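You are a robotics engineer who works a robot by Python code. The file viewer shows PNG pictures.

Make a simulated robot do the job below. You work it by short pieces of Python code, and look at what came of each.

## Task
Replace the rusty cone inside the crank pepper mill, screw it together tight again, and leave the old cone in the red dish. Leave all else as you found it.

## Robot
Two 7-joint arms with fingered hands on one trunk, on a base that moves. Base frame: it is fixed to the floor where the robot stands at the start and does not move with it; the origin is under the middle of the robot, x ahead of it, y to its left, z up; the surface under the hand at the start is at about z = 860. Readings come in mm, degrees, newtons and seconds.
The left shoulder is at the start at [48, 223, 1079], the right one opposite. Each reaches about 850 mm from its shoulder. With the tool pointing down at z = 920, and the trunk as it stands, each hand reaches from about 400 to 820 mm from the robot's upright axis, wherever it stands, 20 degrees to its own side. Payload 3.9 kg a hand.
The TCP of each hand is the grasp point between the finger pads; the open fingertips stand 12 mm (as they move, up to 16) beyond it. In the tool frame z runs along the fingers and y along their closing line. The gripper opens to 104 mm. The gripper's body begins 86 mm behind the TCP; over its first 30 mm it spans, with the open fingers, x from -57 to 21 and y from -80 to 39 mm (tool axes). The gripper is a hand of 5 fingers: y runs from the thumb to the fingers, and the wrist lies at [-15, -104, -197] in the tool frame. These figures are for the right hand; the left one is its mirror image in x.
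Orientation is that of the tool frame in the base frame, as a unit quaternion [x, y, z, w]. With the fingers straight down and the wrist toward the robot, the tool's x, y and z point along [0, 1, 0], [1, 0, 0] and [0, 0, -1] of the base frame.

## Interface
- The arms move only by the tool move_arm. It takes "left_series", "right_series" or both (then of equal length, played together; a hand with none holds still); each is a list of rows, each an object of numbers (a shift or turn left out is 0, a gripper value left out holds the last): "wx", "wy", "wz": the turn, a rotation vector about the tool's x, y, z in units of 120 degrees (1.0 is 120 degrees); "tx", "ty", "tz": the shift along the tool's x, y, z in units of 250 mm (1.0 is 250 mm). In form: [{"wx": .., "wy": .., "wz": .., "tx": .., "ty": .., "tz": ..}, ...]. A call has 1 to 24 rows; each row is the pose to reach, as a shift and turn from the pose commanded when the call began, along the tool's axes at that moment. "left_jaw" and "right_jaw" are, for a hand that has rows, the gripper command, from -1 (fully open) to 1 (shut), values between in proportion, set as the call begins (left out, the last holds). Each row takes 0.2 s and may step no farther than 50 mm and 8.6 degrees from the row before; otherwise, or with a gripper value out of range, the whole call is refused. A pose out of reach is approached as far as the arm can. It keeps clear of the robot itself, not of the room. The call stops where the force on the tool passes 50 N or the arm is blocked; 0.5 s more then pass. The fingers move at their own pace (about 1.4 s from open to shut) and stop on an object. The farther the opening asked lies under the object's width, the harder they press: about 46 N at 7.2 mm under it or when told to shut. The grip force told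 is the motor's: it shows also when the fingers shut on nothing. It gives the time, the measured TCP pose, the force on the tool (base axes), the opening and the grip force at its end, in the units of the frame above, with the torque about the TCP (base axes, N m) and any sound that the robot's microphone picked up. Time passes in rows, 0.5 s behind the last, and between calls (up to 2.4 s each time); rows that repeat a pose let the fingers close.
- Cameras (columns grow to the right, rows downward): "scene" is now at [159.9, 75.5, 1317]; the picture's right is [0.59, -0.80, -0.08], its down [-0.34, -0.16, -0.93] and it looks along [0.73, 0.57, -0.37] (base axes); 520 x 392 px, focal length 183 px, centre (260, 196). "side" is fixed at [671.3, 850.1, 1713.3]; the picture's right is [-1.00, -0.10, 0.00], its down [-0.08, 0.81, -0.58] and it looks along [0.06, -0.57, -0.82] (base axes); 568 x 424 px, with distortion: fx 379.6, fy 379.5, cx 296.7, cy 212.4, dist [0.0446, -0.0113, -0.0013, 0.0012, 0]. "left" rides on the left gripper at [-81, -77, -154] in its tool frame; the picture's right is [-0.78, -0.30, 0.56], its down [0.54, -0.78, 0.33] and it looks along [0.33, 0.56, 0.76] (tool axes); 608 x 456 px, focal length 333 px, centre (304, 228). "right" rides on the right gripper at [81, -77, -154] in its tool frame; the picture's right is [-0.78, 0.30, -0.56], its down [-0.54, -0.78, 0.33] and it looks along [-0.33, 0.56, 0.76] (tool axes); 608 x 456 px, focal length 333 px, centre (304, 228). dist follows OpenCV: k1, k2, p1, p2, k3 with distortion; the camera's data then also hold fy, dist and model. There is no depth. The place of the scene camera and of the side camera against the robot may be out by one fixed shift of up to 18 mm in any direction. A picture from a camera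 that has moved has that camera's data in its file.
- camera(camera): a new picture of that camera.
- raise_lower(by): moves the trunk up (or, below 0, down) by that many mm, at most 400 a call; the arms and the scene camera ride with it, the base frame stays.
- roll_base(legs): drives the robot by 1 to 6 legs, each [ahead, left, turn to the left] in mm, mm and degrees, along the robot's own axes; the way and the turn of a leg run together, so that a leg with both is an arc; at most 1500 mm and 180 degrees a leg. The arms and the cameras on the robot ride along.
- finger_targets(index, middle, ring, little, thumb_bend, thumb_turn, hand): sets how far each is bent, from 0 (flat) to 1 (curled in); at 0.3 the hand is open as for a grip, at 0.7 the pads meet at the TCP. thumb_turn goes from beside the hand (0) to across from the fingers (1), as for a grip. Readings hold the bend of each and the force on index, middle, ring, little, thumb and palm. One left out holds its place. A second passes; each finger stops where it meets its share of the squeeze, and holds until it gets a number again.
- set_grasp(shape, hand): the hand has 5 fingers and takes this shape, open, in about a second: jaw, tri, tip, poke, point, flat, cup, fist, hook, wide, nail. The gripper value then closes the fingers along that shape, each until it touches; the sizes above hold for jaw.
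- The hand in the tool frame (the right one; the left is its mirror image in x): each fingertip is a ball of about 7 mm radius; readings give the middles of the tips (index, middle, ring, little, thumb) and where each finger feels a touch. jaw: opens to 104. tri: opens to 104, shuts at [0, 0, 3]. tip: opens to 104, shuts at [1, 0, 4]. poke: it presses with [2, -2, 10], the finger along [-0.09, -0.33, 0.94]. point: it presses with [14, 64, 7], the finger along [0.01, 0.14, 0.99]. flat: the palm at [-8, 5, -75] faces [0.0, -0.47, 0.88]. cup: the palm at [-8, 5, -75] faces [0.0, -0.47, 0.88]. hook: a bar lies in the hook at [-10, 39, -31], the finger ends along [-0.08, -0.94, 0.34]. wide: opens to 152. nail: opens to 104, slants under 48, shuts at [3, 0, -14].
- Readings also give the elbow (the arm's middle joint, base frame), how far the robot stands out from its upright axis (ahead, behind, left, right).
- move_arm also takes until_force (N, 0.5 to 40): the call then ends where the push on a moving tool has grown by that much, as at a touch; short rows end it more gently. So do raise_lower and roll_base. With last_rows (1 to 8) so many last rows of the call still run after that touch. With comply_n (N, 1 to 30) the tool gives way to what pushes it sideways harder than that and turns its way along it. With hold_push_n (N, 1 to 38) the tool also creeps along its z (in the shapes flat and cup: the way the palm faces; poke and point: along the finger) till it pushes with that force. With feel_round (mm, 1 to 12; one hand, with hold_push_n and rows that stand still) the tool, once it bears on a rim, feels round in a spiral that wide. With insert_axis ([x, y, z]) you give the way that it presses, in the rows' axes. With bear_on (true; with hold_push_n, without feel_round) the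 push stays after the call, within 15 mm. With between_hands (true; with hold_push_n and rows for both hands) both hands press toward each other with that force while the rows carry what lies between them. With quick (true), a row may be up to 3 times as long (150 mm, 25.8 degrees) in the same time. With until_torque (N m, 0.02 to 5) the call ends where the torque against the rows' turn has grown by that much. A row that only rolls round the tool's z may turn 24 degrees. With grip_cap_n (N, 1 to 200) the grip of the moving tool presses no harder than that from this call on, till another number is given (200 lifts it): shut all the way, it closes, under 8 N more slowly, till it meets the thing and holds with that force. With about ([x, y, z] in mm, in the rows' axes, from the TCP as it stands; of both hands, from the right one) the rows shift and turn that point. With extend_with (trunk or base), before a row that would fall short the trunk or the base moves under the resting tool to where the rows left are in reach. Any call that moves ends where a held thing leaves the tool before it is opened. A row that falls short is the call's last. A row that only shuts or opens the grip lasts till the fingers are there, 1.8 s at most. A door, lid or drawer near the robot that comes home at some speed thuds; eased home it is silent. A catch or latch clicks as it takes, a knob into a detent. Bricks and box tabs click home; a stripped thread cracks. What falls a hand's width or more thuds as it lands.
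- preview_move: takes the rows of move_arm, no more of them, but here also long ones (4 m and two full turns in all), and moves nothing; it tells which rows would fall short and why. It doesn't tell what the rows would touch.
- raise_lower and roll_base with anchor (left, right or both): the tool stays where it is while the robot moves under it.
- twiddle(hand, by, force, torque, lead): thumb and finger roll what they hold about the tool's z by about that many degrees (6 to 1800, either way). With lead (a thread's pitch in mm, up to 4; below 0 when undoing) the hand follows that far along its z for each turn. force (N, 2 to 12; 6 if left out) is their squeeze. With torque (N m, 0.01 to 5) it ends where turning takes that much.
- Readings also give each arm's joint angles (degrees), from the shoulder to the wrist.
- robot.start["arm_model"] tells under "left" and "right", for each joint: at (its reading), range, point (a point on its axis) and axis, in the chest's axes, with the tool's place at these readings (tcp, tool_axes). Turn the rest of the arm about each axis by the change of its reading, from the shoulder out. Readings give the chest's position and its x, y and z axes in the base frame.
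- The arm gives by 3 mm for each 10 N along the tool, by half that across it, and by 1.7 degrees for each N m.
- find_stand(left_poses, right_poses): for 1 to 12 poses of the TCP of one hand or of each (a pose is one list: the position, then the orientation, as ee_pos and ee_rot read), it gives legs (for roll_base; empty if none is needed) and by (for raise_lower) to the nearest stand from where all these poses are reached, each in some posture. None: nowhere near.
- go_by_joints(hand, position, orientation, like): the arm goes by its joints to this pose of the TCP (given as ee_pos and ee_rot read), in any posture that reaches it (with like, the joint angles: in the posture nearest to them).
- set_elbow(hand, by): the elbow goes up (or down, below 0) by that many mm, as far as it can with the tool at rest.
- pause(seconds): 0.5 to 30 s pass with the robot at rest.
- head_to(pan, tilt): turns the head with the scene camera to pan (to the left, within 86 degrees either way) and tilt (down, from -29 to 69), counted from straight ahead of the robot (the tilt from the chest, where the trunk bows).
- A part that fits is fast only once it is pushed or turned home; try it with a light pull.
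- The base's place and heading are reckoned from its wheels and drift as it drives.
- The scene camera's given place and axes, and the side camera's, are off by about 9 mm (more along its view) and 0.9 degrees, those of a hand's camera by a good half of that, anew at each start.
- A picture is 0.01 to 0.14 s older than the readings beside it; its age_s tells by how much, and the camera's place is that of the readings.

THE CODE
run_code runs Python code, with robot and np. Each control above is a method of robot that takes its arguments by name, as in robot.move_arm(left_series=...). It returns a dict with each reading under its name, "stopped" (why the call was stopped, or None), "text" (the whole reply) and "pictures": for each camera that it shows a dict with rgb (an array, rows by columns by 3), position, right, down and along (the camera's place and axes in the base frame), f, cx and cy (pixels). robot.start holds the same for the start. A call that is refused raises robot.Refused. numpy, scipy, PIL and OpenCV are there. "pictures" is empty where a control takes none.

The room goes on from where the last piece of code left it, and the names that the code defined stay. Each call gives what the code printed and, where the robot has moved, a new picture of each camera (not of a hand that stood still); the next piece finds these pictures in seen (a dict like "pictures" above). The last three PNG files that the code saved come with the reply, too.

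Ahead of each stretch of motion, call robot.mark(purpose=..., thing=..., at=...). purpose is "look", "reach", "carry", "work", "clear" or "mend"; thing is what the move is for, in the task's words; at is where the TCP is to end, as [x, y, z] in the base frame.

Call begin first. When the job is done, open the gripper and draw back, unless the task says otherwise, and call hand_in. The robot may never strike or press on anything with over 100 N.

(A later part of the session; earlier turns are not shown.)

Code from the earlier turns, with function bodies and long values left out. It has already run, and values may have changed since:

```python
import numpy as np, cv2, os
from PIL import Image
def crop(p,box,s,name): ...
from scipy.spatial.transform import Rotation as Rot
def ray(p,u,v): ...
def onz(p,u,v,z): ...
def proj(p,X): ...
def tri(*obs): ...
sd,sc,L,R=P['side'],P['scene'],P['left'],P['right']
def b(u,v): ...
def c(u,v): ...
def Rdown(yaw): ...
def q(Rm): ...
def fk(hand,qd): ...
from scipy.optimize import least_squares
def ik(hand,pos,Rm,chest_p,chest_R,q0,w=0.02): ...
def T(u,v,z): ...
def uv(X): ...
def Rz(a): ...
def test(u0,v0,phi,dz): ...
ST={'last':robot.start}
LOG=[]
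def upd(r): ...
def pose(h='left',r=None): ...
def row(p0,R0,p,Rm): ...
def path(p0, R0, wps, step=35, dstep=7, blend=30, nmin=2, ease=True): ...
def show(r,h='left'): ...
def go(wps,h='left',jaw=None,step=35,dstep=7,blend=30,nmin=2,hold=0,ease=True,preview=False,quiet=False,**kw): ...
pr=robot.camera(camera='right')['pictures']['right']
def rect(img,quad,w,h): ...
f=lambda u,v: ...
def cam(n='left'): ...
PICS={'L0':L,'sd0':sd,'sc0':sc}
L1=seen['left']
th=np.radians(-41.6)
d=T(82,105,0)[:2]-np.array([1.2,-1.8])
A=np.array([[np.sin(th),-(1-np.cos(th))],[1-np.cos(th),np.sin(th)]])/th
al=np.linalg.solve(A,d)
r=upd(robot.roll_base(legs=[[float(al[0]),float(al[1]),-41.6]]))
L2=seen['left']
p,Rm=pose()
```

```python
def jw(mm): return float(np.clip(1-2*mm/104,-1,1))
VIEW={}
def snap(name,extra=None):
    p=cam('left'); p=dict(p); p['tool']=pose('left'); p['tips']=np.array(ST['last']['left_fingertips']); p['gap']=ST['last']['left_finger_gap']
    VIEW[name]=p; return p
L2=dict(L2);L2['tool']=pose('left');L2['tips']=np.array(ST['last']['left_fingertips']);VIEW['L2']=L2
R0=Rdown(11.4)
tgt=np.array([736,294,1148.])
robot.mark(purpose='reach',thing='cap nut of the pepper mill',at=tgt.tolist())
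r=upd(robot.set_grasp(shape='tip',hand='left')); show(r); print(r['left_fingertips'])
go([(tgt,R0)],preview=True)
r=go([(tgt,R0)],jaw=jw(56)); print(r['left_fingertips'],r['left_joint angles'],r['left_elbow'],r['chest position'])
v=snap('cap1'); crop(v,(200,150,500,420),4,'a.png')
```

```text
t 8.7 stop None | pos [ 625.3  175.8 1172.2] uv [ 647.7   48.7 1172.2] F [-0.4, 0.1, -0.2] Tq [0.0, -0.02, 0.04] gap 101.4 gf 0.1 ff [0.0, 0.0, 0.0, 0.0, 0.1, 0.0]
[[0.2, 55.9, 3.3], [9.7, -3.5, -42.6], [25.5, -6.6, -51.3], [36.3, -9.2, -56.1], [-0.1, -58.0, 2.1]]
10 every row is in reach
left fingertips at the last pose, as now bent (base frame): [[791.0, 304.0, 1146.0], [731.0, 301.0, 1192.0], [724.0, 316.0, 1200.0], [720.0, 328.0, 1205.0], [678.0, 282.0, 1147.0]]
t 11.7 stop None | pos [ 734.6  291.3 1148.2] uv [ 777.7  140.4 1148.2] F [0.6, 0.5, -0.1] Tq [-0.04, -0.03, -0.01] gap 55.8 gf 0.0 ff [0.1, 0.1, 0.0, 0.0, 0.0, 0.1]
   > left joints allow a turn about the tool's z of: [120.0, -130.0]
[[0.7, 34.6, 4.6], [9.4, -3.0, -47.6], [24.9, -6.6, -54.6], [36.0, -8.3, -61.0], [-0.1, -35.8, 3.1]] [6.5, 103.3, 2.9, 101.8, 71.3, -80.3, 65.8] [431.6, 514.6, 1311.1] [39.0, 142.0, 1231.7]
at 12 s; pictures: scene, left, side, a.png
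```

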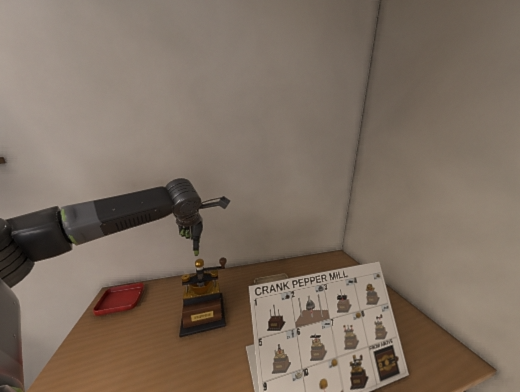

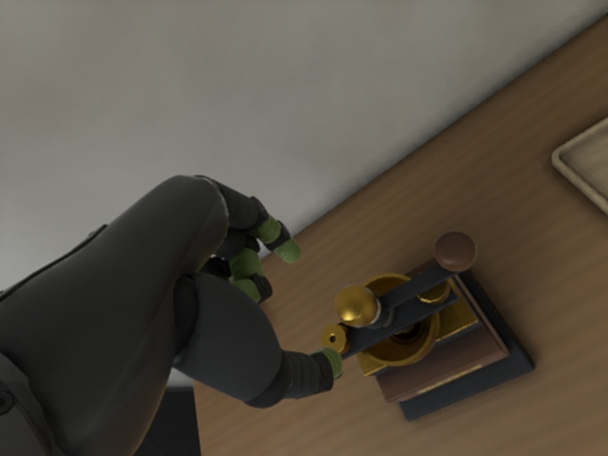

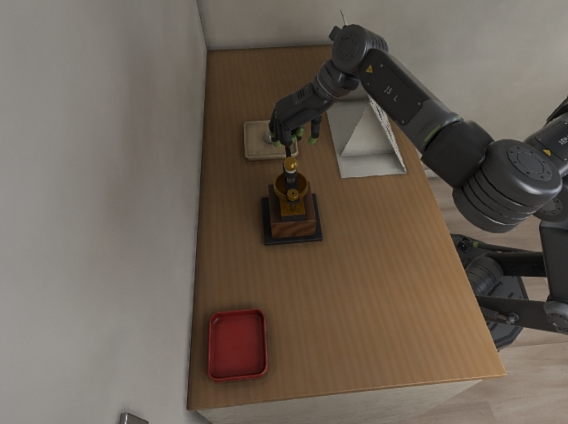

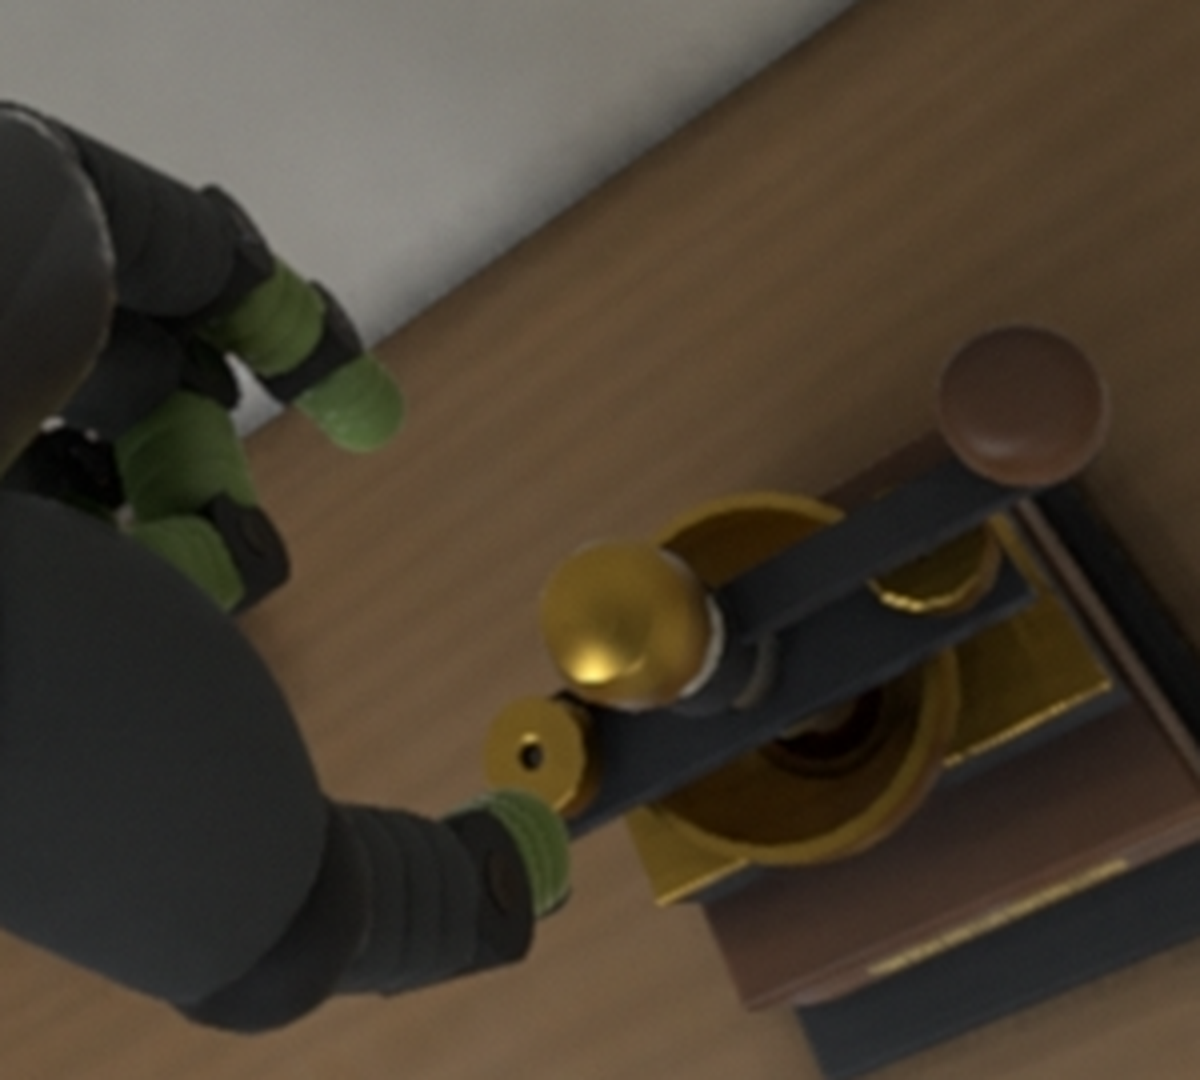

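```python
np.set_printoptions(precision=2,suppress=True)
def camR(p): return np.stack([p['right'],p['down'],p['along']],1)
for p,rr in [(PICS['L0'],robot.start),(PICS['L1'],LOG[1]),(VIEW['L2'],LOG[2]),(VIEW['cap1'],LOG[-1]),(seen['left'],LOG[-1])]:
    t,Rm=pose('left',rr); print(rr['time'],Rm.T@(p['position']-t),Rot.from_matrix(Rm.T@camR(p)).as_rotvec(degrees=True),p['position'],p['age_s'])
    cp=np.array(rr['chest position']);cR=np.array(rr['chest axes']).T
    pf,Rf,_=fk('left',rr['left_joint angles']); print('    fk',cp+cR@pf-t, rr['left_ee_rot'])
for i in range(3):
    p=cam(); print(p['position'],p['along'],p['rgb'][300:303,350,0])
print(r['left_ee_rot'],q(R0))
crop(VIEW['cap1'],(240,200,360,400),6,'a.png')
crop(VIEW['L2'],(220,170,380,450),4,'b.png')
```

```text
0.0 [ -80.02  -75.18 -154.49] [ -38.63  -38.29 -143.63] [ 316.1  332.2 1175.9] 0.025
    fk [-0.49 -1.03  1.69] [0.707, 0.707, 0.0, 0.001]
5.3 [ -80.52  -76.35 -153.66] [ -38.59  -38.53 -143.55] [ 315.5  332.2 1325.5] 0.031
    fk [-0.77 -2.14  1.6 ] [0.707, 0.707, -0.002, -0.001]
7.8 [ -79.57  -75.27 -153.16] [ -38.47  -38.5  -143.61] [ 514.8  164.6 1326.3] 0.038
    fk [ 0.06 -0.27  1.4 ] [0.911, 0.413, 0.0, -0.002]
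11.7 [ -80.06  -75.87 -154.18] [ -38.66  -38.41 -143.76] [ 676.   197.4 1302.1] 0.038
    fk [-2.22  0.66  1.19] [0.635, 0.773, 0.001, -0.002]
11.7 [ -80.06  -75.87 -154.18] [ -38.66  -38.41 -143.76] [ 676.   197.4 1302.1] 0.038
    fk [-2.22  0.66  1.19] [0.635, 0.773, 0.001, -0.002]
[ 676.   197.4 1302.1] [ 0.48  0.44 -0.76] [91 88 88]
[ 676.   197.4 1302.1] [ 0.48  0.44 -0.76] [87 84 83]
[ 676.   197.4 1302.1] [ 0.48  0.44 -0.76] [93 90 88]
[0.635, 0.773, 0.001, -0.002] [0.6333808726275502, 0.7738402097265061, 0.0, -0.0]
at 12 s; pictures: a.png, b.png
```

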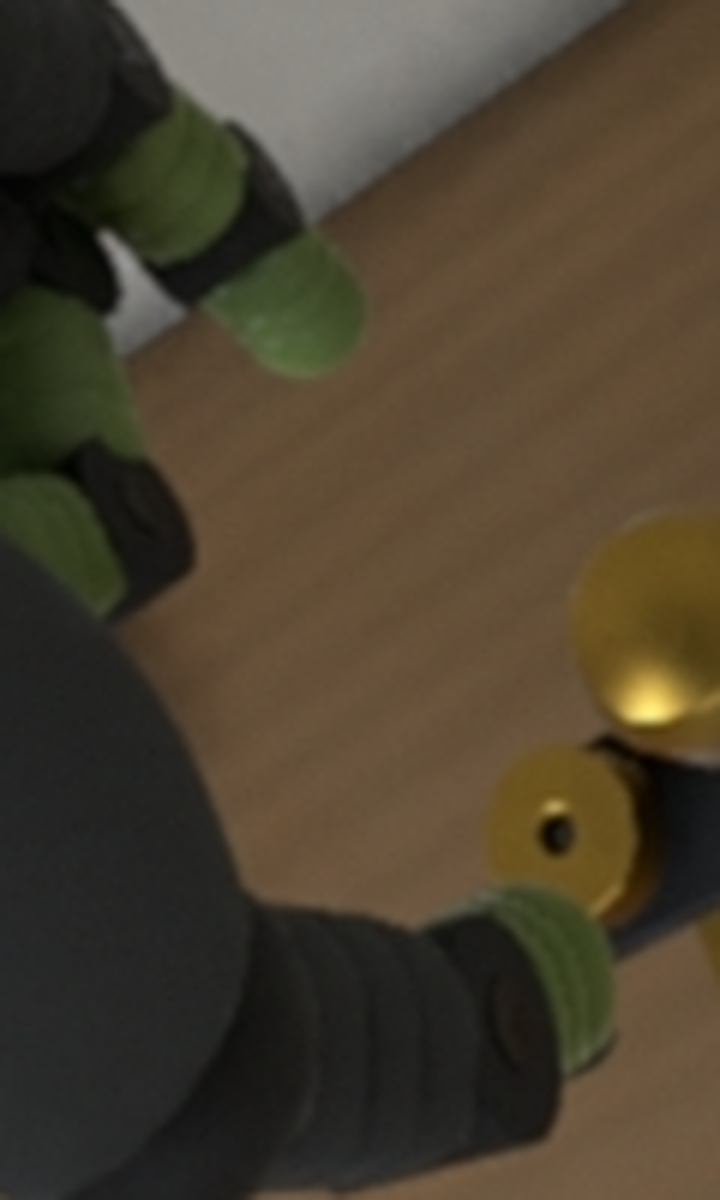

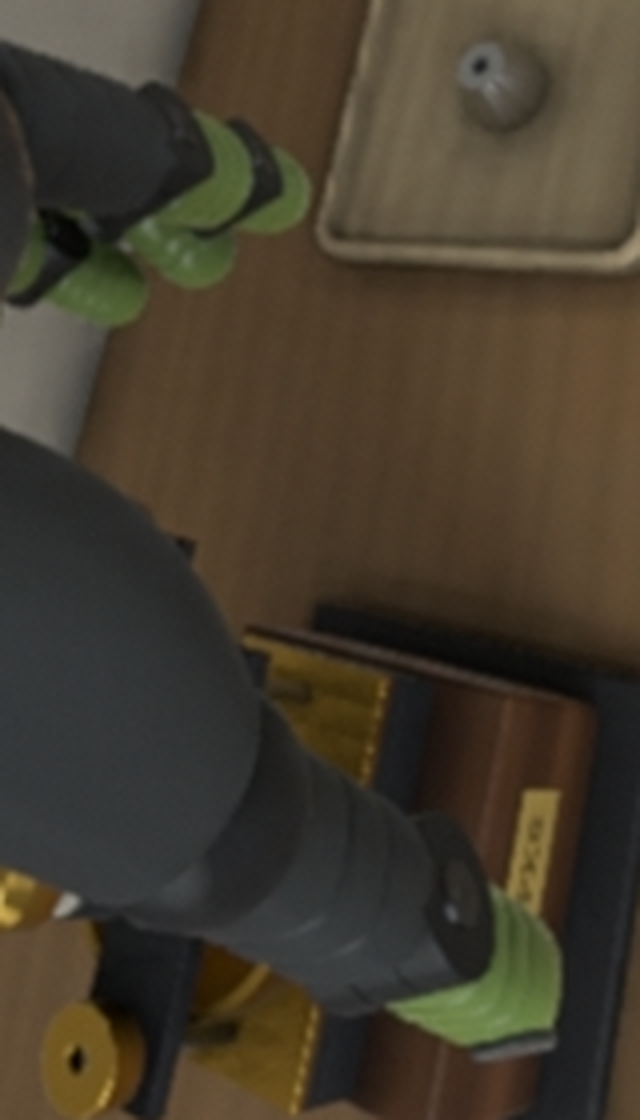

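```python
def snap(name,n=4):
    ps=[cam('left') for _ in range(n)]
    p=dict(ps[-1]); p['rgb']=np.mean([x['rgb'] for x in ps],0).round().astype(np.uint8)
    p['tool']=pose('left'); p['tips']=np.array(ST['last']['left_fingertips']); p['gap']=ST['last']['left_finger_gap']
    VIEW[name]=p; return p
def zoom(p,box,s,name=None,gam=0.6,grid=10,lines=None,pts=None):
    img=p['rgb'] if isinstance(p,dict) else p
    g=(255*(img/255.)**gam).astype(np.uint8)
    im=np.array(Image.fromarray(g).crop(box).resize((int((box[2]-box[0])*s),int((box[3]-box[1])*s)),Image.BICUBIC))
    if grid:
        for x in range(-(-box[0]//grid)*grid,box[2],grid):
            X=int((x-box[0])*s); cv2.line(im,(X,0),(X,8),(255,255,0),1)
            if x%(2*grid)==0: cv2.putText(im,str(x),(X-12,20),0,.4,(255,255,0),1,cv2.LINE_AA)
        for y in range(-(-box[1]//grid)*grid,box[3],grid):
            Y=int((y-box[1])*s); cv2.line(im,(0,Y),(8,Y),(255,255,0),1)
            if y%(2*grid)==0: cv2.putText(im,str(y),(10,Y+4),0,.4,(255,255,0),1,cv2.LINE_AA)
    for ln in (lines or []):
        col=(0,255,255)
        if isinstance(ln,tuple): ln,col=ln
        Q=((np.atleast_2d(ln)-box[:2])*s-0.5)
        cv2.polylines(im,[np.round(Q*16).astype(np.int32)],False,col,1,cv2.LINE_AA,4)
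    for pt in (pts if pts is not None else []):
        Q=((np.array(pt)-box[:2])*s-0.5); cv2.circle(im,tuple(np.round(Q*16).astype(int).tolist()),48,(255,0,0),1,cv2.LINE_AA,4)
    if name: Image.fromarray(im).save(name)
    return im
v=snap('cap1')
zoom(v,(310,220,550,430),5,'a.png')
zoom(VIEW['L2'],(200,310,400,456),6,'b.png')
zoom(PICS['L1'],(310,0,470,175),6.5,'c.png')
```

```text
at 12 s; pictures: a.png, b.png, c.png
```

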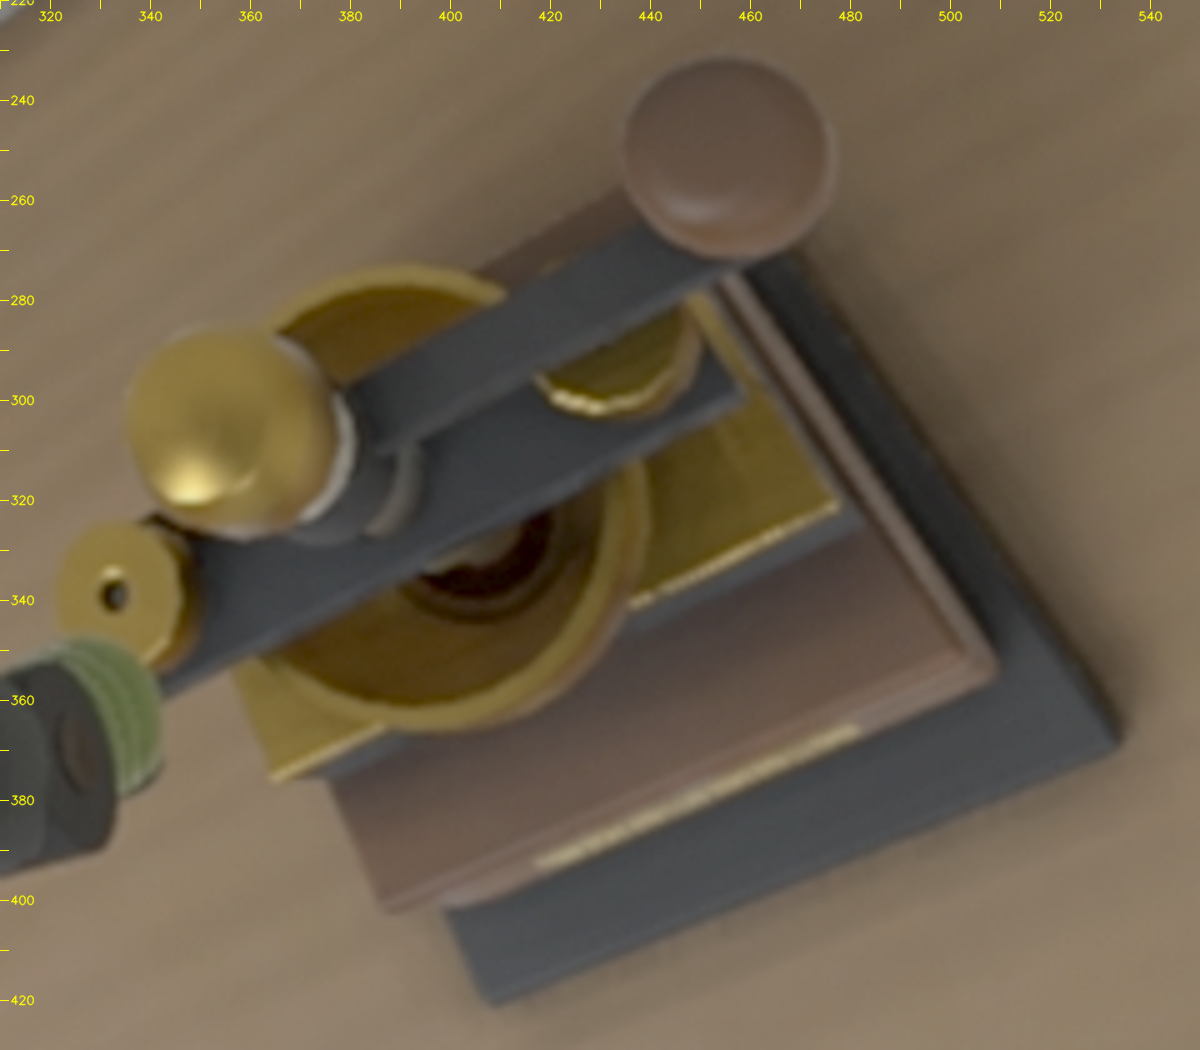

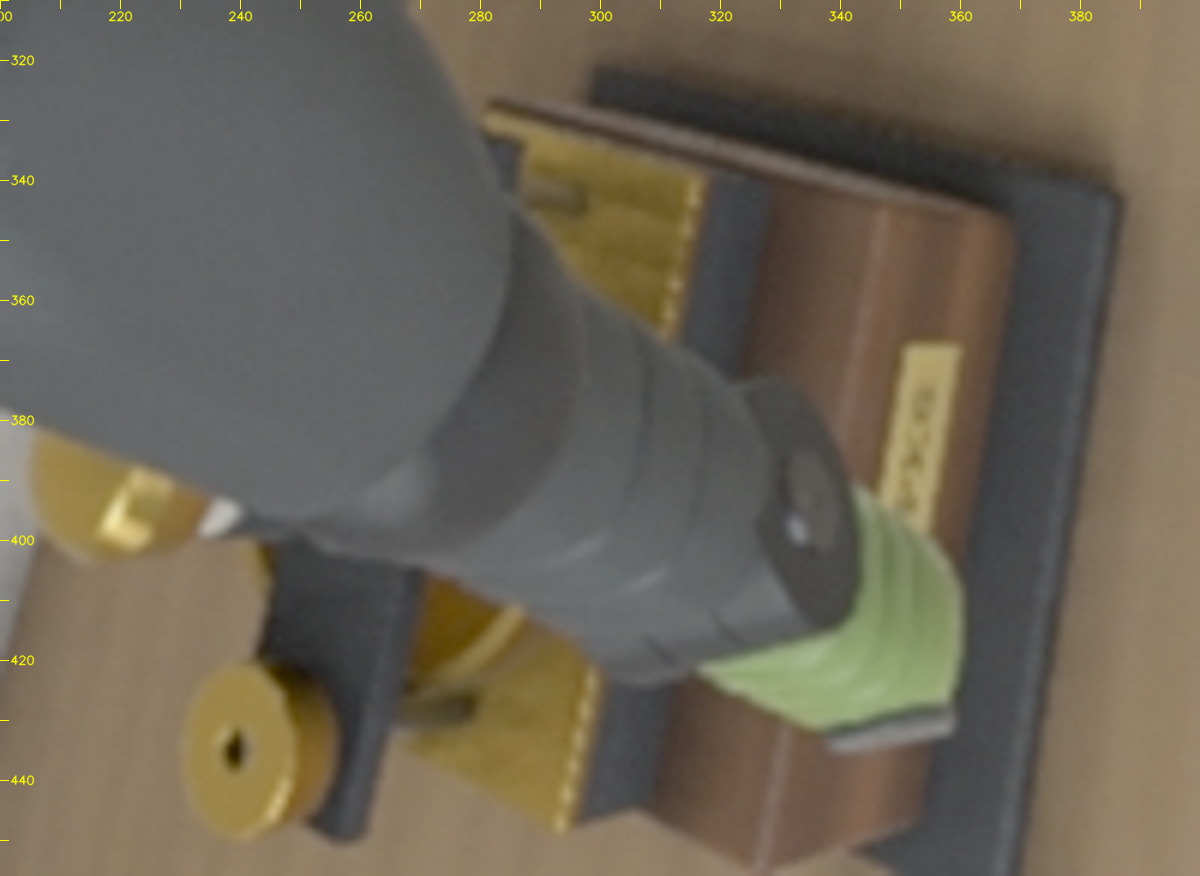

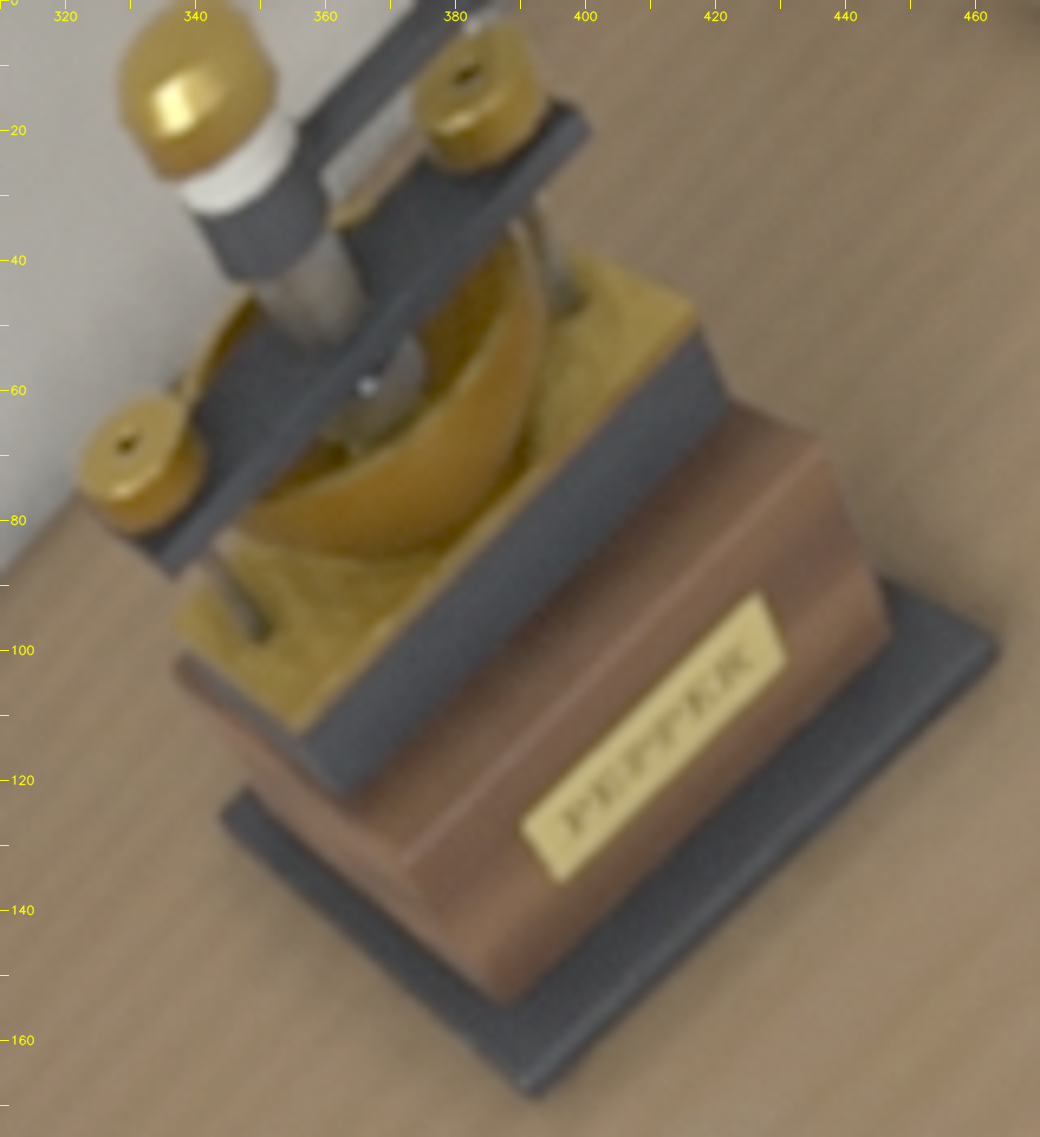

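```python
# nominal mount (mean of readings)
ms=[(PICS['L0'],robot.start),(PICS['L1'],LOG[1]),(VIEW['L2'],LOG[2]),(VIEW['cap1'],LOG[-1])]
Mt=np.mean([pose('left',rr)[1].T@(p['position']-pose('left',rr)[0]) for p,rr in ms],0)
MR=Rot.from_matrix([pose('left',rr)[1].T@camR(p) for p,rr in ms]).mean().as_matrix()
print(Mt)
def toolfromcam(p):
    Rc=Rot.from_matrix(camR(p)).as_matrix(); Rt=Rc@MR.T; return np.array(p['position'])-Rt@Mt,Rt
CAL=np.zeros(6)
def cal(p,c=None,odo=None):
    c=CAL if c is None else c
    t,Rt=toolfromcam(p)
    if odo is not None:
        Ro=Rz(odo[2]); t=Ro@t+[odo[0],odo[1],0]; Rt=Ro@Rt
    Rc=Rt@Rot.from_rotvec(np.radians(c[3:])).as_matrix()@MR
    return dict(position=t+Rt@(Mt+c[:3]),right=Rc[:,0],down=Rc[:,1],along=Rc[:,2],f=333.4,cx=304.,cy=228.,rgb=p['rgb'],t=t,R=Rt)
VIEW['L0']=PICS['L0'];VIEW['L1']=PICS['L1']
par=dict(x0=740,y0=294,psi=11.4,d=48,zn=1035,hw=26,hl=60,zh=965,pw=73,pl=73,zt=860,bw=60,lw=30,zl1=915,zl2=895)
def mpt(m,a,b,z): return np.array([m['x0'],m['y0'],0])+Rz(m['psi'])@np.array([a,b,z])
FE={'nutL':lambda m:(0,m['d'],m['zn']),'nutR':lambda m:(0,-m['d'],m['zn']),
'hFL':lambda m:(-m['hw'],m['hl'],m['zh']),'hFR':lambda m:(-m['hw'],-m['hl'],m['zh']),'hBL':lambda m:(m['hw'],m['hl'],m['zh']),'hBR':lambda m:(m['hw'],-m['hl'],m['zh']),
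'pFL':lambda m:(-m['pw'],m['pl'],m['zt']),'pFR':lambda m:(-m['pw'],-m['pl'],m['zt']),'pBL':lambda m:(m['pw'],m['pl'],m['zt']),'pBR':lambda m:(m['pw'],-m['pl'],m['zt']),
'lTL':lambda m:(-m['bw'],m['lw'],m['zl1']),'lTR':lambda m:(-m['bw'],-m['lw'],m['zl1']),'lBL':lambda m:(-m['bw'],m['lw'],m['zl2']),'lBR':lambda m:(-m['bw'],-m['lw'],m['zl2'])}
OBS=[]
def add(view,org,s,**k):
    for n,(u,v) in k.items(): OBS.append((view,n,org[0]+u/s,org[1]+v/s,1.2 if n[0]=='p' else 0.5))
add('cap1',(310,220),5,nutL=(113,595),hFL=(272,782),hFR=(842,506),pFR=(1125,742))
add('L2',(200,310),6,nutL=(236,750),hFL=(566,834),hFR=(704,178),hBR=(484,113),lTR=(904,343),lBR=(962,345),pFR=(1124,198),pBR=(594,68))
add('L1',(310,0),6.5,nutL=(127,444),nutR=(467,73),hFL=(296,727),hFR=(694,303),hBL=(170,618),lTL=(520,826),lBL=(560,886),lTR=(760,590),lBR=(788,659),pFL=(530,1101),pFR=(1001,655),pBL=(220,820))
add('L0',(130,0),3.5,lTL=(756,195),lBL=(790,244),lTR=(917,23),lBR=(941,84),pFL=(780,406),pFR=(1088,85),pBL=(595,255),hFL=(592,118),hBL=(522,72))
TIPS=[((0.7,34.6,4.6),290.8,252.8,1.5),((-0.1,-35.8,3.1),328.3,360.8,2.5),((-5.2,58,3.2),287,218.2,1.5),((11,59.2,4),268.3,231.8,1.5),((27.6,60.4,-.2),246.8,241.5,1.5),((-.1,-58,2.1),345,413.8,2.5)]
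def toolcam(c=None):
    c=CAL if c is None else c
    Rc=Rot.from_rotvec(np.radians(c[3:])).as_matrix()@MR
    return dict(position=Mt+c[:3],right=Rc[:,0],down=Rc[:,1],along=Rc[:,2],f=333.4,cx=304.,cy=228.)
def solve(tipw=1.0,verbose=True):
    ks=list(par)
    def f(x):
        c=x[:6];odo=x[6:9];m=dict(zip(ks,x[9:]));res=list(c[:3]/3)+list(c[3:]/.4)+list(odo/[4,4,.5])
        cs={}
        for vw,n,u,v,sg in OBS:
            if vw not in cs: cs[vw]=cal(VIEW[vw],c,odo if vw in('L0','L1') else None)
            res+=list((proj(cs[vw],mpt(m,*FE[n](m)))-[u,v])/sg)
        tc=toolcam(c)
        for X,u,v,sg in TIPS: res+=list((proj(tc,X)-[u,v])/sg*tipw)
        return np.array(res)
    s=least_squares(f,np.r_[np.zeros(9),list(par.values())])
    sg=np.sqrt(np.diag(np.linalg.inv(s.jac.T@s.jac)))
    if verbose:
        print('cal',s.x[:6],'+-',sg[:6],'odo',s.x[6:9],'chi2',2*s.cost,len(s.fun)-len(s.x))
        print({k:(round(a,2),round(b_,2)) for k,a,b_ in zip(ks,s.x[9:].tolist(),sg[9:].tolist())})
        e=s.fun[9:].reshape(-1,2); print([(o[0],o[1],x.round(1).tolist()) for o,x in zip(OBS,e) if np.abs(x).max()>1.8]); print('tips',e[len(OBS):].round(1).tolist())
    return s.x[:6],s.x[6:9],dict(zip(ks,s.x[9:].tolist()))
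solve(0.0); CAL,ODO,M=solve()
```

```text
[ -80.04  -75.67 -153.87]
cal [-3.51  2.49 -0.04 -0.44 -0.15  0.03] +- [1.1  1.33 3.   0.14 0.1  0.33] odo [ 0.7  -0.27  0.44] chi2 42.58778465444988 63
{'x0': (744.62, 0.76), 'y0': (293.56, 1.15), 'psi': (12.36, 0.35), 'd': (48.3, 0.38), 'zn': (1029.81, 3.17), 'hw': (28.75, 0.33), 'hl': (59.94, 0.24), 'zh': (965.9, 3.17), 'pw': (75.43, 0.72), 'pl': (73.85, 0.59), 'zt': (861.43, 3.36), 'bw': (55.8, 0.75), 'lw': (35.73, 0.24), 'zl1': (917.1, 3.15), 'zl2': (892.05, 3.18)}
[('L1', 'hBL', [-1.6, 1.9])]
tips [[-0.0, -0.0], [-0.0, 0.0], [-0.0, 0.0], [-0.0, -0.0], [-0.0, -0.0], [-0.0, -0.0]]
cal [-3.49  2.13 -1.45 -0.44 -0.16  0.14] +- [0.61 0.97 0.95 0.13 0.09 0.21] odo [1.13 0.21 0.44] chi2 47.612742986492044 63
{'x0': (744.44, 0.62), 'y0': (293.28, 0.68), 'psi': (12.26, 0.25), 'd': (48.28, 0.37), 'zn': (1031.3, 1.32), 'hw': (28.74, 0.33), 'hl': (59.93, 0.24), 'zh': (967.38, 1.3), 'pw': (75.42, 0.72), 'pl': (73.83, 0.59), 'zt': (862.94, 1.69), 'bw': (55.75, 0.71), 'lw': (35.72, 0.24), 'zl1': (918.57, 1.35), 'zl2': (893.52, 1.41)}
[('L1', 'hBL', [-1.6, 1.9])]
tips [[0.1, 0.1], [-0.1, 1.5], [-0.1, 0.5], [0.5, -0.5], [0.0, -0.7], [-0.8, -0.6]]
at 12 s; pictures: none, as the robot has not moved
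```

```python
def circ(a,b,z,r,m=None,n=48):
    m=m or M; t=np.linspace(0,2*np.pi,n+1); return np.array([mpt(m,a+r*np.cos(x),b+r*np.sin(x),z) for x in t])
def rectm(a0,a1,b0,b1,z,m=None):
    m=m or M; return np.array([mpt(m,*x,z) for x in [(a0,b0),(a1,b0),(a1,b1),(a0,b1),(a0,b0)]])
def cv_(name): return cal(VIEW[name],None,ODO if name in('L0','L1') else None)
def over(name,curves,box,s,fn=None,**k):
    c=cv_(name); return zoom(c,box,s,fn,lines=[(proj(c,x[0]),x[1]) if isinstance(x,tuple) else proj(c,x) for x in curves],**k)
def inm(X,m=None):
    m=m or M; return Rz(m['psi']).T@(np.array(X)-[m['x0'],m['y0'],0])
def axis_hit(c,u,v,a=0,b=0):
    # height and offset where the ray passes nearest to a vertical axis
    o,d=ray(c,u,v); A=mpt(M,a,b,0); dh=d[:2]; t=(A[:2]-o[:2])@dh/(dh@dh); X=o+t*d
    return X[2],np.cross(np.r_[dh/np.linalg.norm(dh),0],X-A)[2]
def on_cyl(c,u,v,r,a=0,b=0):
    o,d=ray(c,u,v); A=mpt(M,a,b,0); oo=o[:2]-A[:2]; dh=d[:2]
    qa=dh@dh;qb=2*oo@dh;qc=oo@oo-r*r; D=qb*qb-4*qa*qc
    t=(-qb-np.sqrt(max(D,0)))/(2*qa); return inm(o+t*d)
c1=cv_('L1'); g=lambda u,v:(310+u/6.5,v/6.5)
for n,pt in dict(capL=(119,105),capR=(277,70),capL2=(160,178),washL=(183,203),washR=(297,135),hubL=(218,262),hubR=(327,200),slL=(270,315),slR=(362,285)).items(): print(n,np.round(axis_hit(c1,*g(*pt)),1))
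for n,pt,rr in [('capbot',(232,158),13),('washbot',(255,195),11),('hubbot',(290,258),11),('sleeve',(335,340),8)]: print(n,on_cyl(c1,*g(*pt),rr))
print('knob',inm(tri((cv_('cap1'),310+728/5,220+157/5),(sd,287.6,140))[0]))
print('bridge FR',inm(tri((cv_('cap1'),310+738/5,220+393/5),(c1,*g(578,105)))[0]))
cur=[circ(0,0,1071,13),circ(0,0,1082,13),circ(0,0,1092,6),(circ(0,0,1062,11),(255,0,255)),(circ(0,0,1046,11),(255,0,0)),circ(0,48.3,1031.3,12),circ(0,-48.3,1031.3,12),circ(0,48.3,1019,12),(rectm(-14,14,-60,60,1019),(0,255,0)),circ(0,0,1004,38),rectm(-28.7,28.7,-60,60,967.4),rectm(-28.7,28.7,-60,60,940)]
over('cap1',cur,(310,220,500,390),6,'a.png');over('L1',cur,(315,0,430,125),9,'b.png');over('L2',cur,(200,320,340,456),8,'c.png')
```

```text
capL [1082.7   13. ]
capR [1067.5  -14.5]
capL2 [1065.6   13.5]
washL [1058.2   12.3]
washR [1054.   -12.2]
hubL [1042.8   12.4]
hubR [1038.4  -11.4]
slL [1025.1    9. ]
slR [1017.1   -9.5]
capbot [ -12.34    4.08 1066.92]
washbot [ -10.52    3.21 1056.36]
hubbot [ -10.47    3.38 1040.37]
sleeve [  -7.5     2.8  1015.99]
knob [  -7.58  -80.49 1092.21]
bridge FR [ -15.65  -59.49 1017.46]
at 12 s; pictures: a.png, b.png, c.png
```

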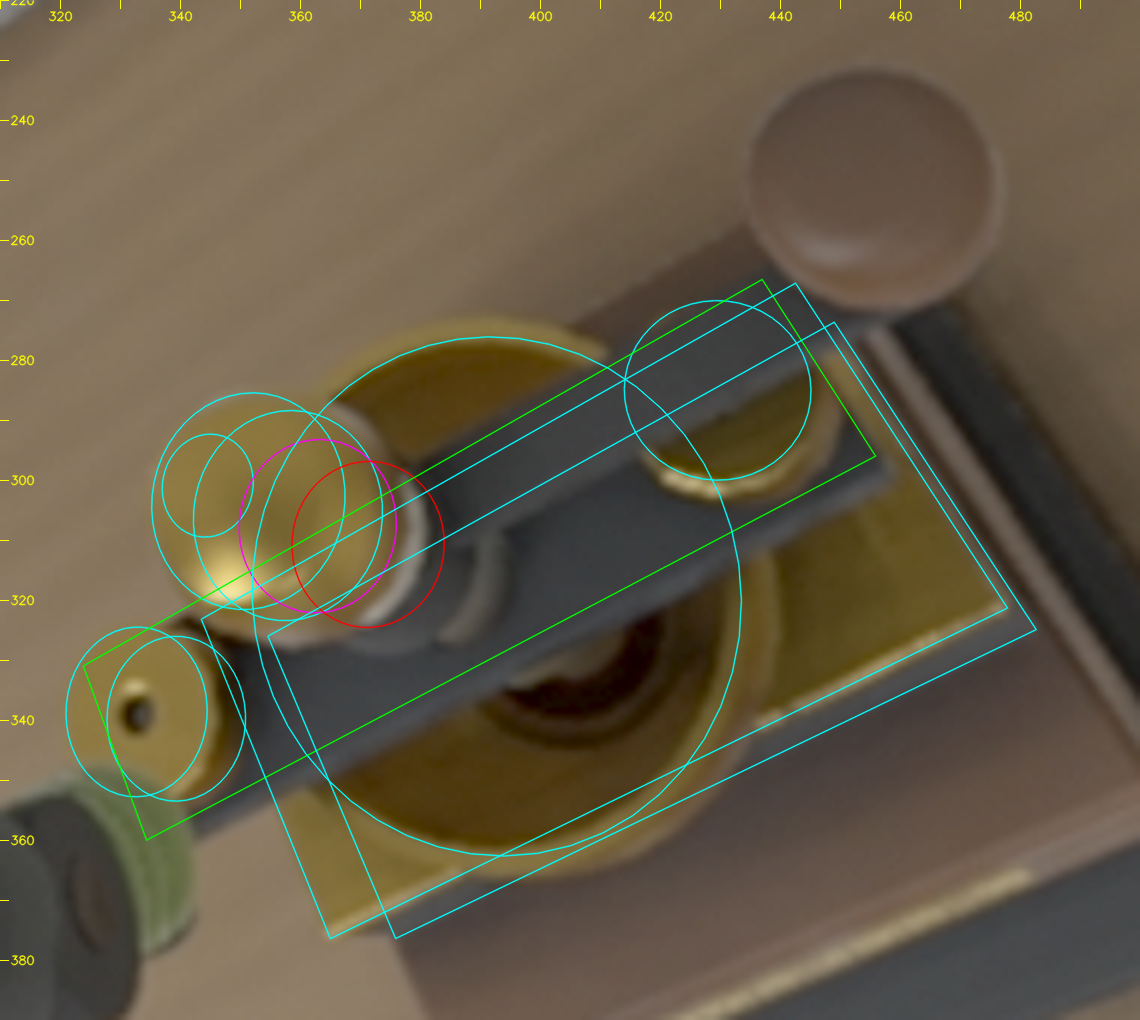

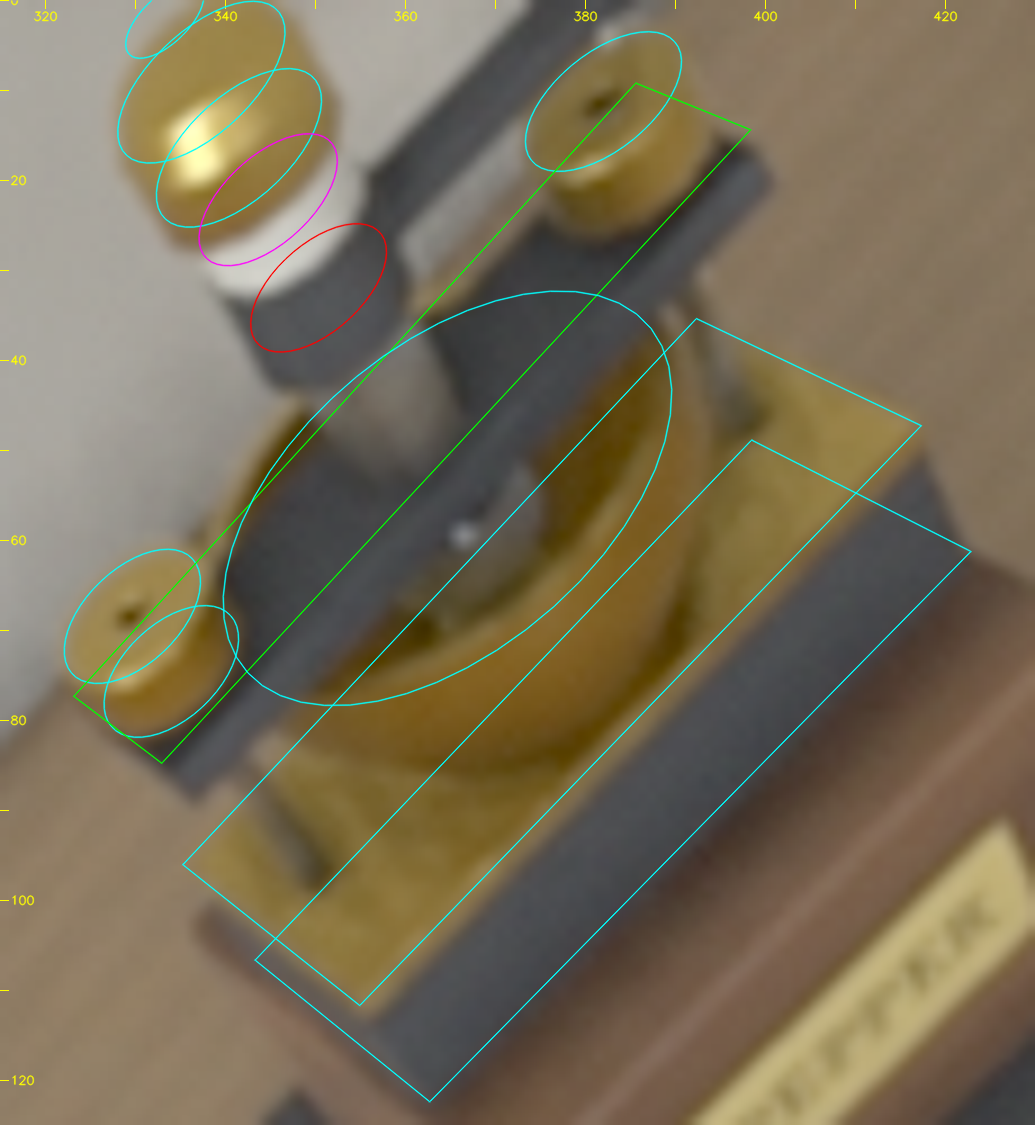

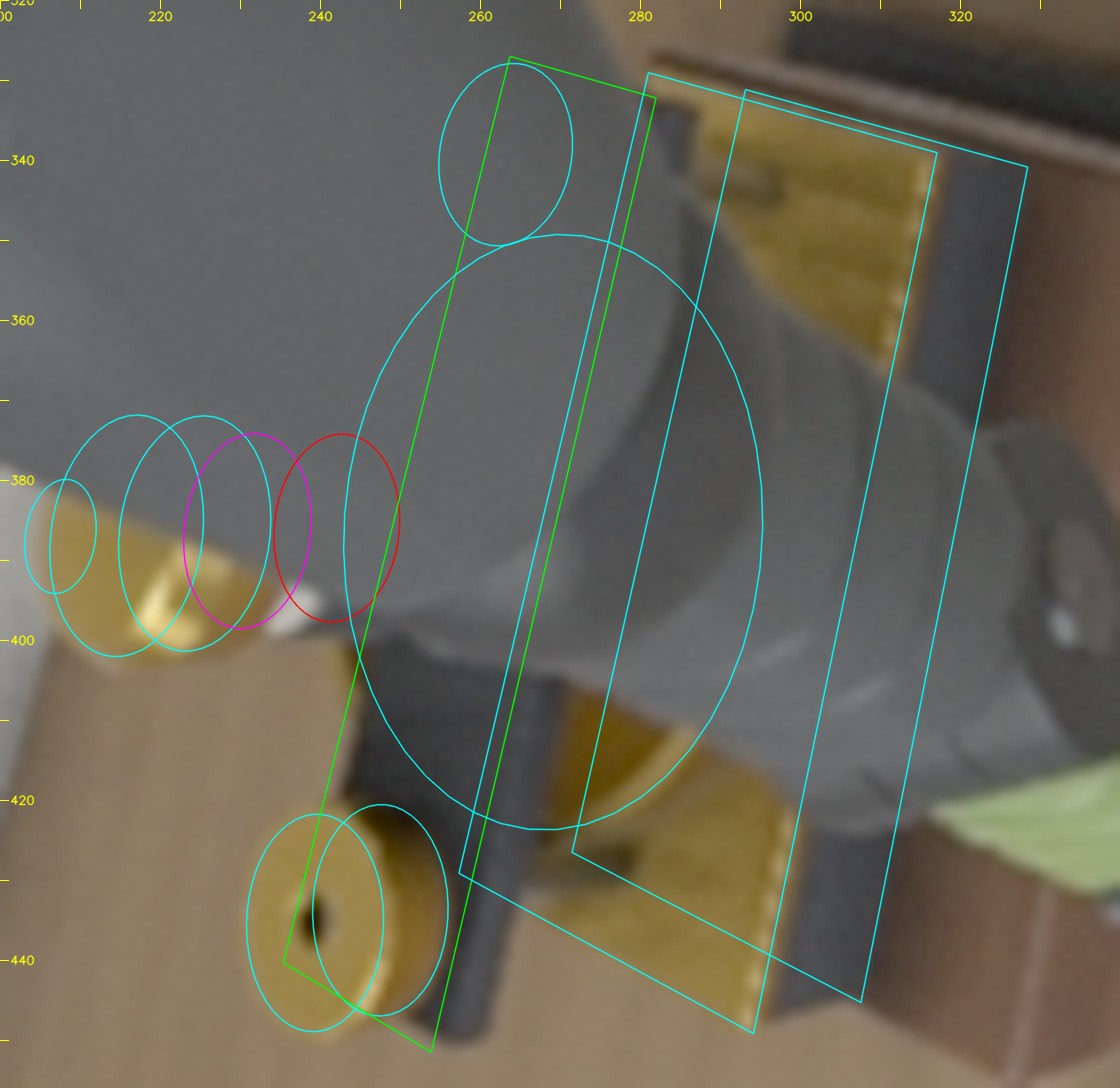

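```python
from scipy.ndimage import map_coordinates, gaussian_filter
from scipy.spatial import ConvexHull
def edge_snap(img,pts,nrm,w=3.0):
    im=gaussian_filter((img/255.)**0.6*255,(0.5,0.5,0)); ts=np.arange(-w-.5,w+.51,.125); out=[]
    for p,n in zip(pts,nrm):
        xy=p+ts[:,None]*n-0.5
        pr=np.stack([map_coordinates(im[...,c],[xy[:,1],xy[:,0]],order=3,mode='nearest') for c in range(3)],1) if False else np.stack([map_coordinates(im[...,c],[xy[:,1],xy[:,0]],order=1,mode='nearest') for c in range(3)],1)
        g_=np.linalg.norm(pr[8:]-pr[:-8],axis=1); g_=gaussian_filter(g_,2); i=g_.argmax(); out.append((ts[4+i],g_[i]))
    return np.array(out)
c=cv_('cap1')
for n,pt in dict(top=(354,285.3),bot=(357,328),hubbot=(375,329),nut_t=(333,324),nutR_b=(431,303.7),bowl_t=(391,272.7),bowl_b=(396,366.5)).items():
    print(n,np.round(axis_hit(c,*pt,0,48.3 if n=='nut_t' else (-48.3 if n=='nutR_b' else 0)),2))
print(np.round(axis_hit(cv_('L2'),215,403.8),2))
cur=[circ(0,0,1066,14),circ(0,0,1079,14),circ(0,0,1085,11),circ(0,0,1089,6),(circ(0,0,1056,12.3),(255,0,255)),(circ(0,0,1040.5,12.3),(255,0,0))]
a=over('cap1',cur,(325,275,405,340),12);b_=zoom(c,(325,275,405,340),12)
Image.fromarray(np.vstack([a,b_])).save('a.png')
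```

```text
top [1088.51  -12.72]
bot [1064.88   15.97]
hubbot [1031.27   13.25]
nut_t [1035.45  -12.21]
nutR_b [1002.87   12.11]
bowl_t [1053.93  -34.5 ]
bowl_b [993.66  40.9 ]
[1081.98   14.44]
at 12 s; pictures: a.png
```

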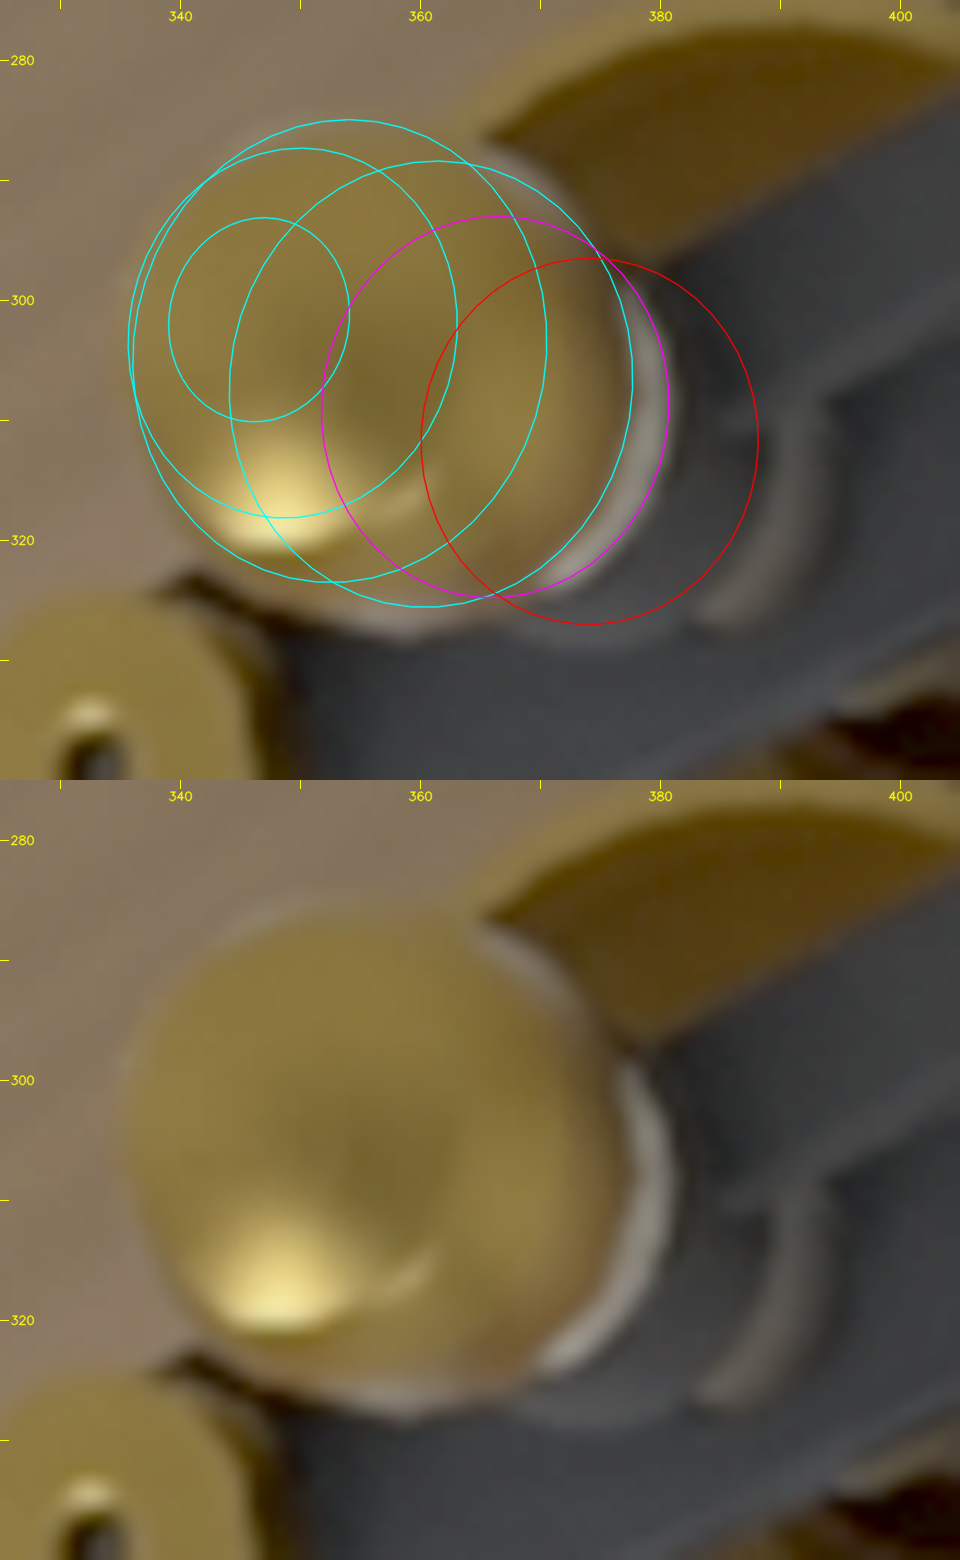

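```python
def cur(): return toolfromcam(cam('left'))
def go(wps,jaw=None,step=35,dstep=7,blend=30,nmin=2,hold=0,ease=True,preview=False,quiet=False,start=None,**kw):
    p0,R0_=start or cur()
    ps=path(p0,R0_,wps,step,dstep,blend,nmin,ease); ps+= [ps[-1]]*hold
    rows=[row(p0,R0_,*x) for x in ps]
    assert len(rows)<=24,len(rows)
    if preview:
        r=robot.preview_move(left_series=rows); print(len(rows),r['text']); return r
    a={'left_series':rows}
    if jaw is not None: a['left_jaw']=jaw
    r=upd(robot.move_arm(**a,**kw))
    if not quiet: rep(r,ps[-1])
    return r
def rep(r,tg=None):
    p,Rm=cur(); h='left'
    s='t %.1f stop %s | mill %s'%(r['time'],r['stopped'],inm(p))
    if tg is not None: s+=' err %s rot %s'%(Rz(M['psi']).T@(p-tg[0]),Rz(M['psi']).T@Rot.from_matrix(Rm@tg[1].T).as_rotvec(degrees=True))
    print(s,'F',r[h+'_ft_force'],'Tq',r[h+'_wrist_torque'],'gap',r[h+'_finger_gap'],'gf',r[h+'_grasp_force'],'ff',r[h+'_finger forces'],'tips',r['left_fingertips'][0],r['left_fingertips'][4])
    std=('time','left_','right_','trunk travel','robot x','stands out','chest','head pan','left joints allow')
    for l in r['text'].split('\n'):
        if not l.startswith(std): print('   >',l)
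def MP(a,b,z): return mpt(M,a,b,z)
RM=Rdown(M['psi'])
def mark(pu,th,at): robot.mark(purpose=pu,thing=th,at=[float(x) for x in at])
print(inm(cur()[0]))
tgt=MP(-0.3,0.1,1077.5)
mark('reach','cap nut of the pepper mill',tgt)
r=go([(MP(-0.3,0.1,1112),RM),(tgt,RM)],jaw=jw(44),step=18,blend=15)
v=snap('cap2')
over('cap2',cur_:=[circ(0,0,1066,14.4),circ(0,0,1079,14.4),circ(0,48.3,1031.3,12.3),rectm(-28.7,28.7,-60,60,967.4),rectm(-16,16,-60,60,1017.5)],(240,170,520,420),4.5,'a.png')
```

```text
[ -10.41    0.32 1148.51]
t 13.4 stop None | mill [  -0.12    0.81 1078.44] err [0.18 0.71 0.94] rot [-0.18 -0.2  -0.18] F [-0.5, 1.1, -0.3] Tq [0.04, 0.0, -0.01] gap 43.6 gf 0.1 ff [0.0, 0.0, 0.0, 0.1, 0.0, 0.1] tips [0.3, 29.1, 4.7] [1.1, -30.0, 3.2]
at 13 s; pictures: scene, left, side, a.png
```

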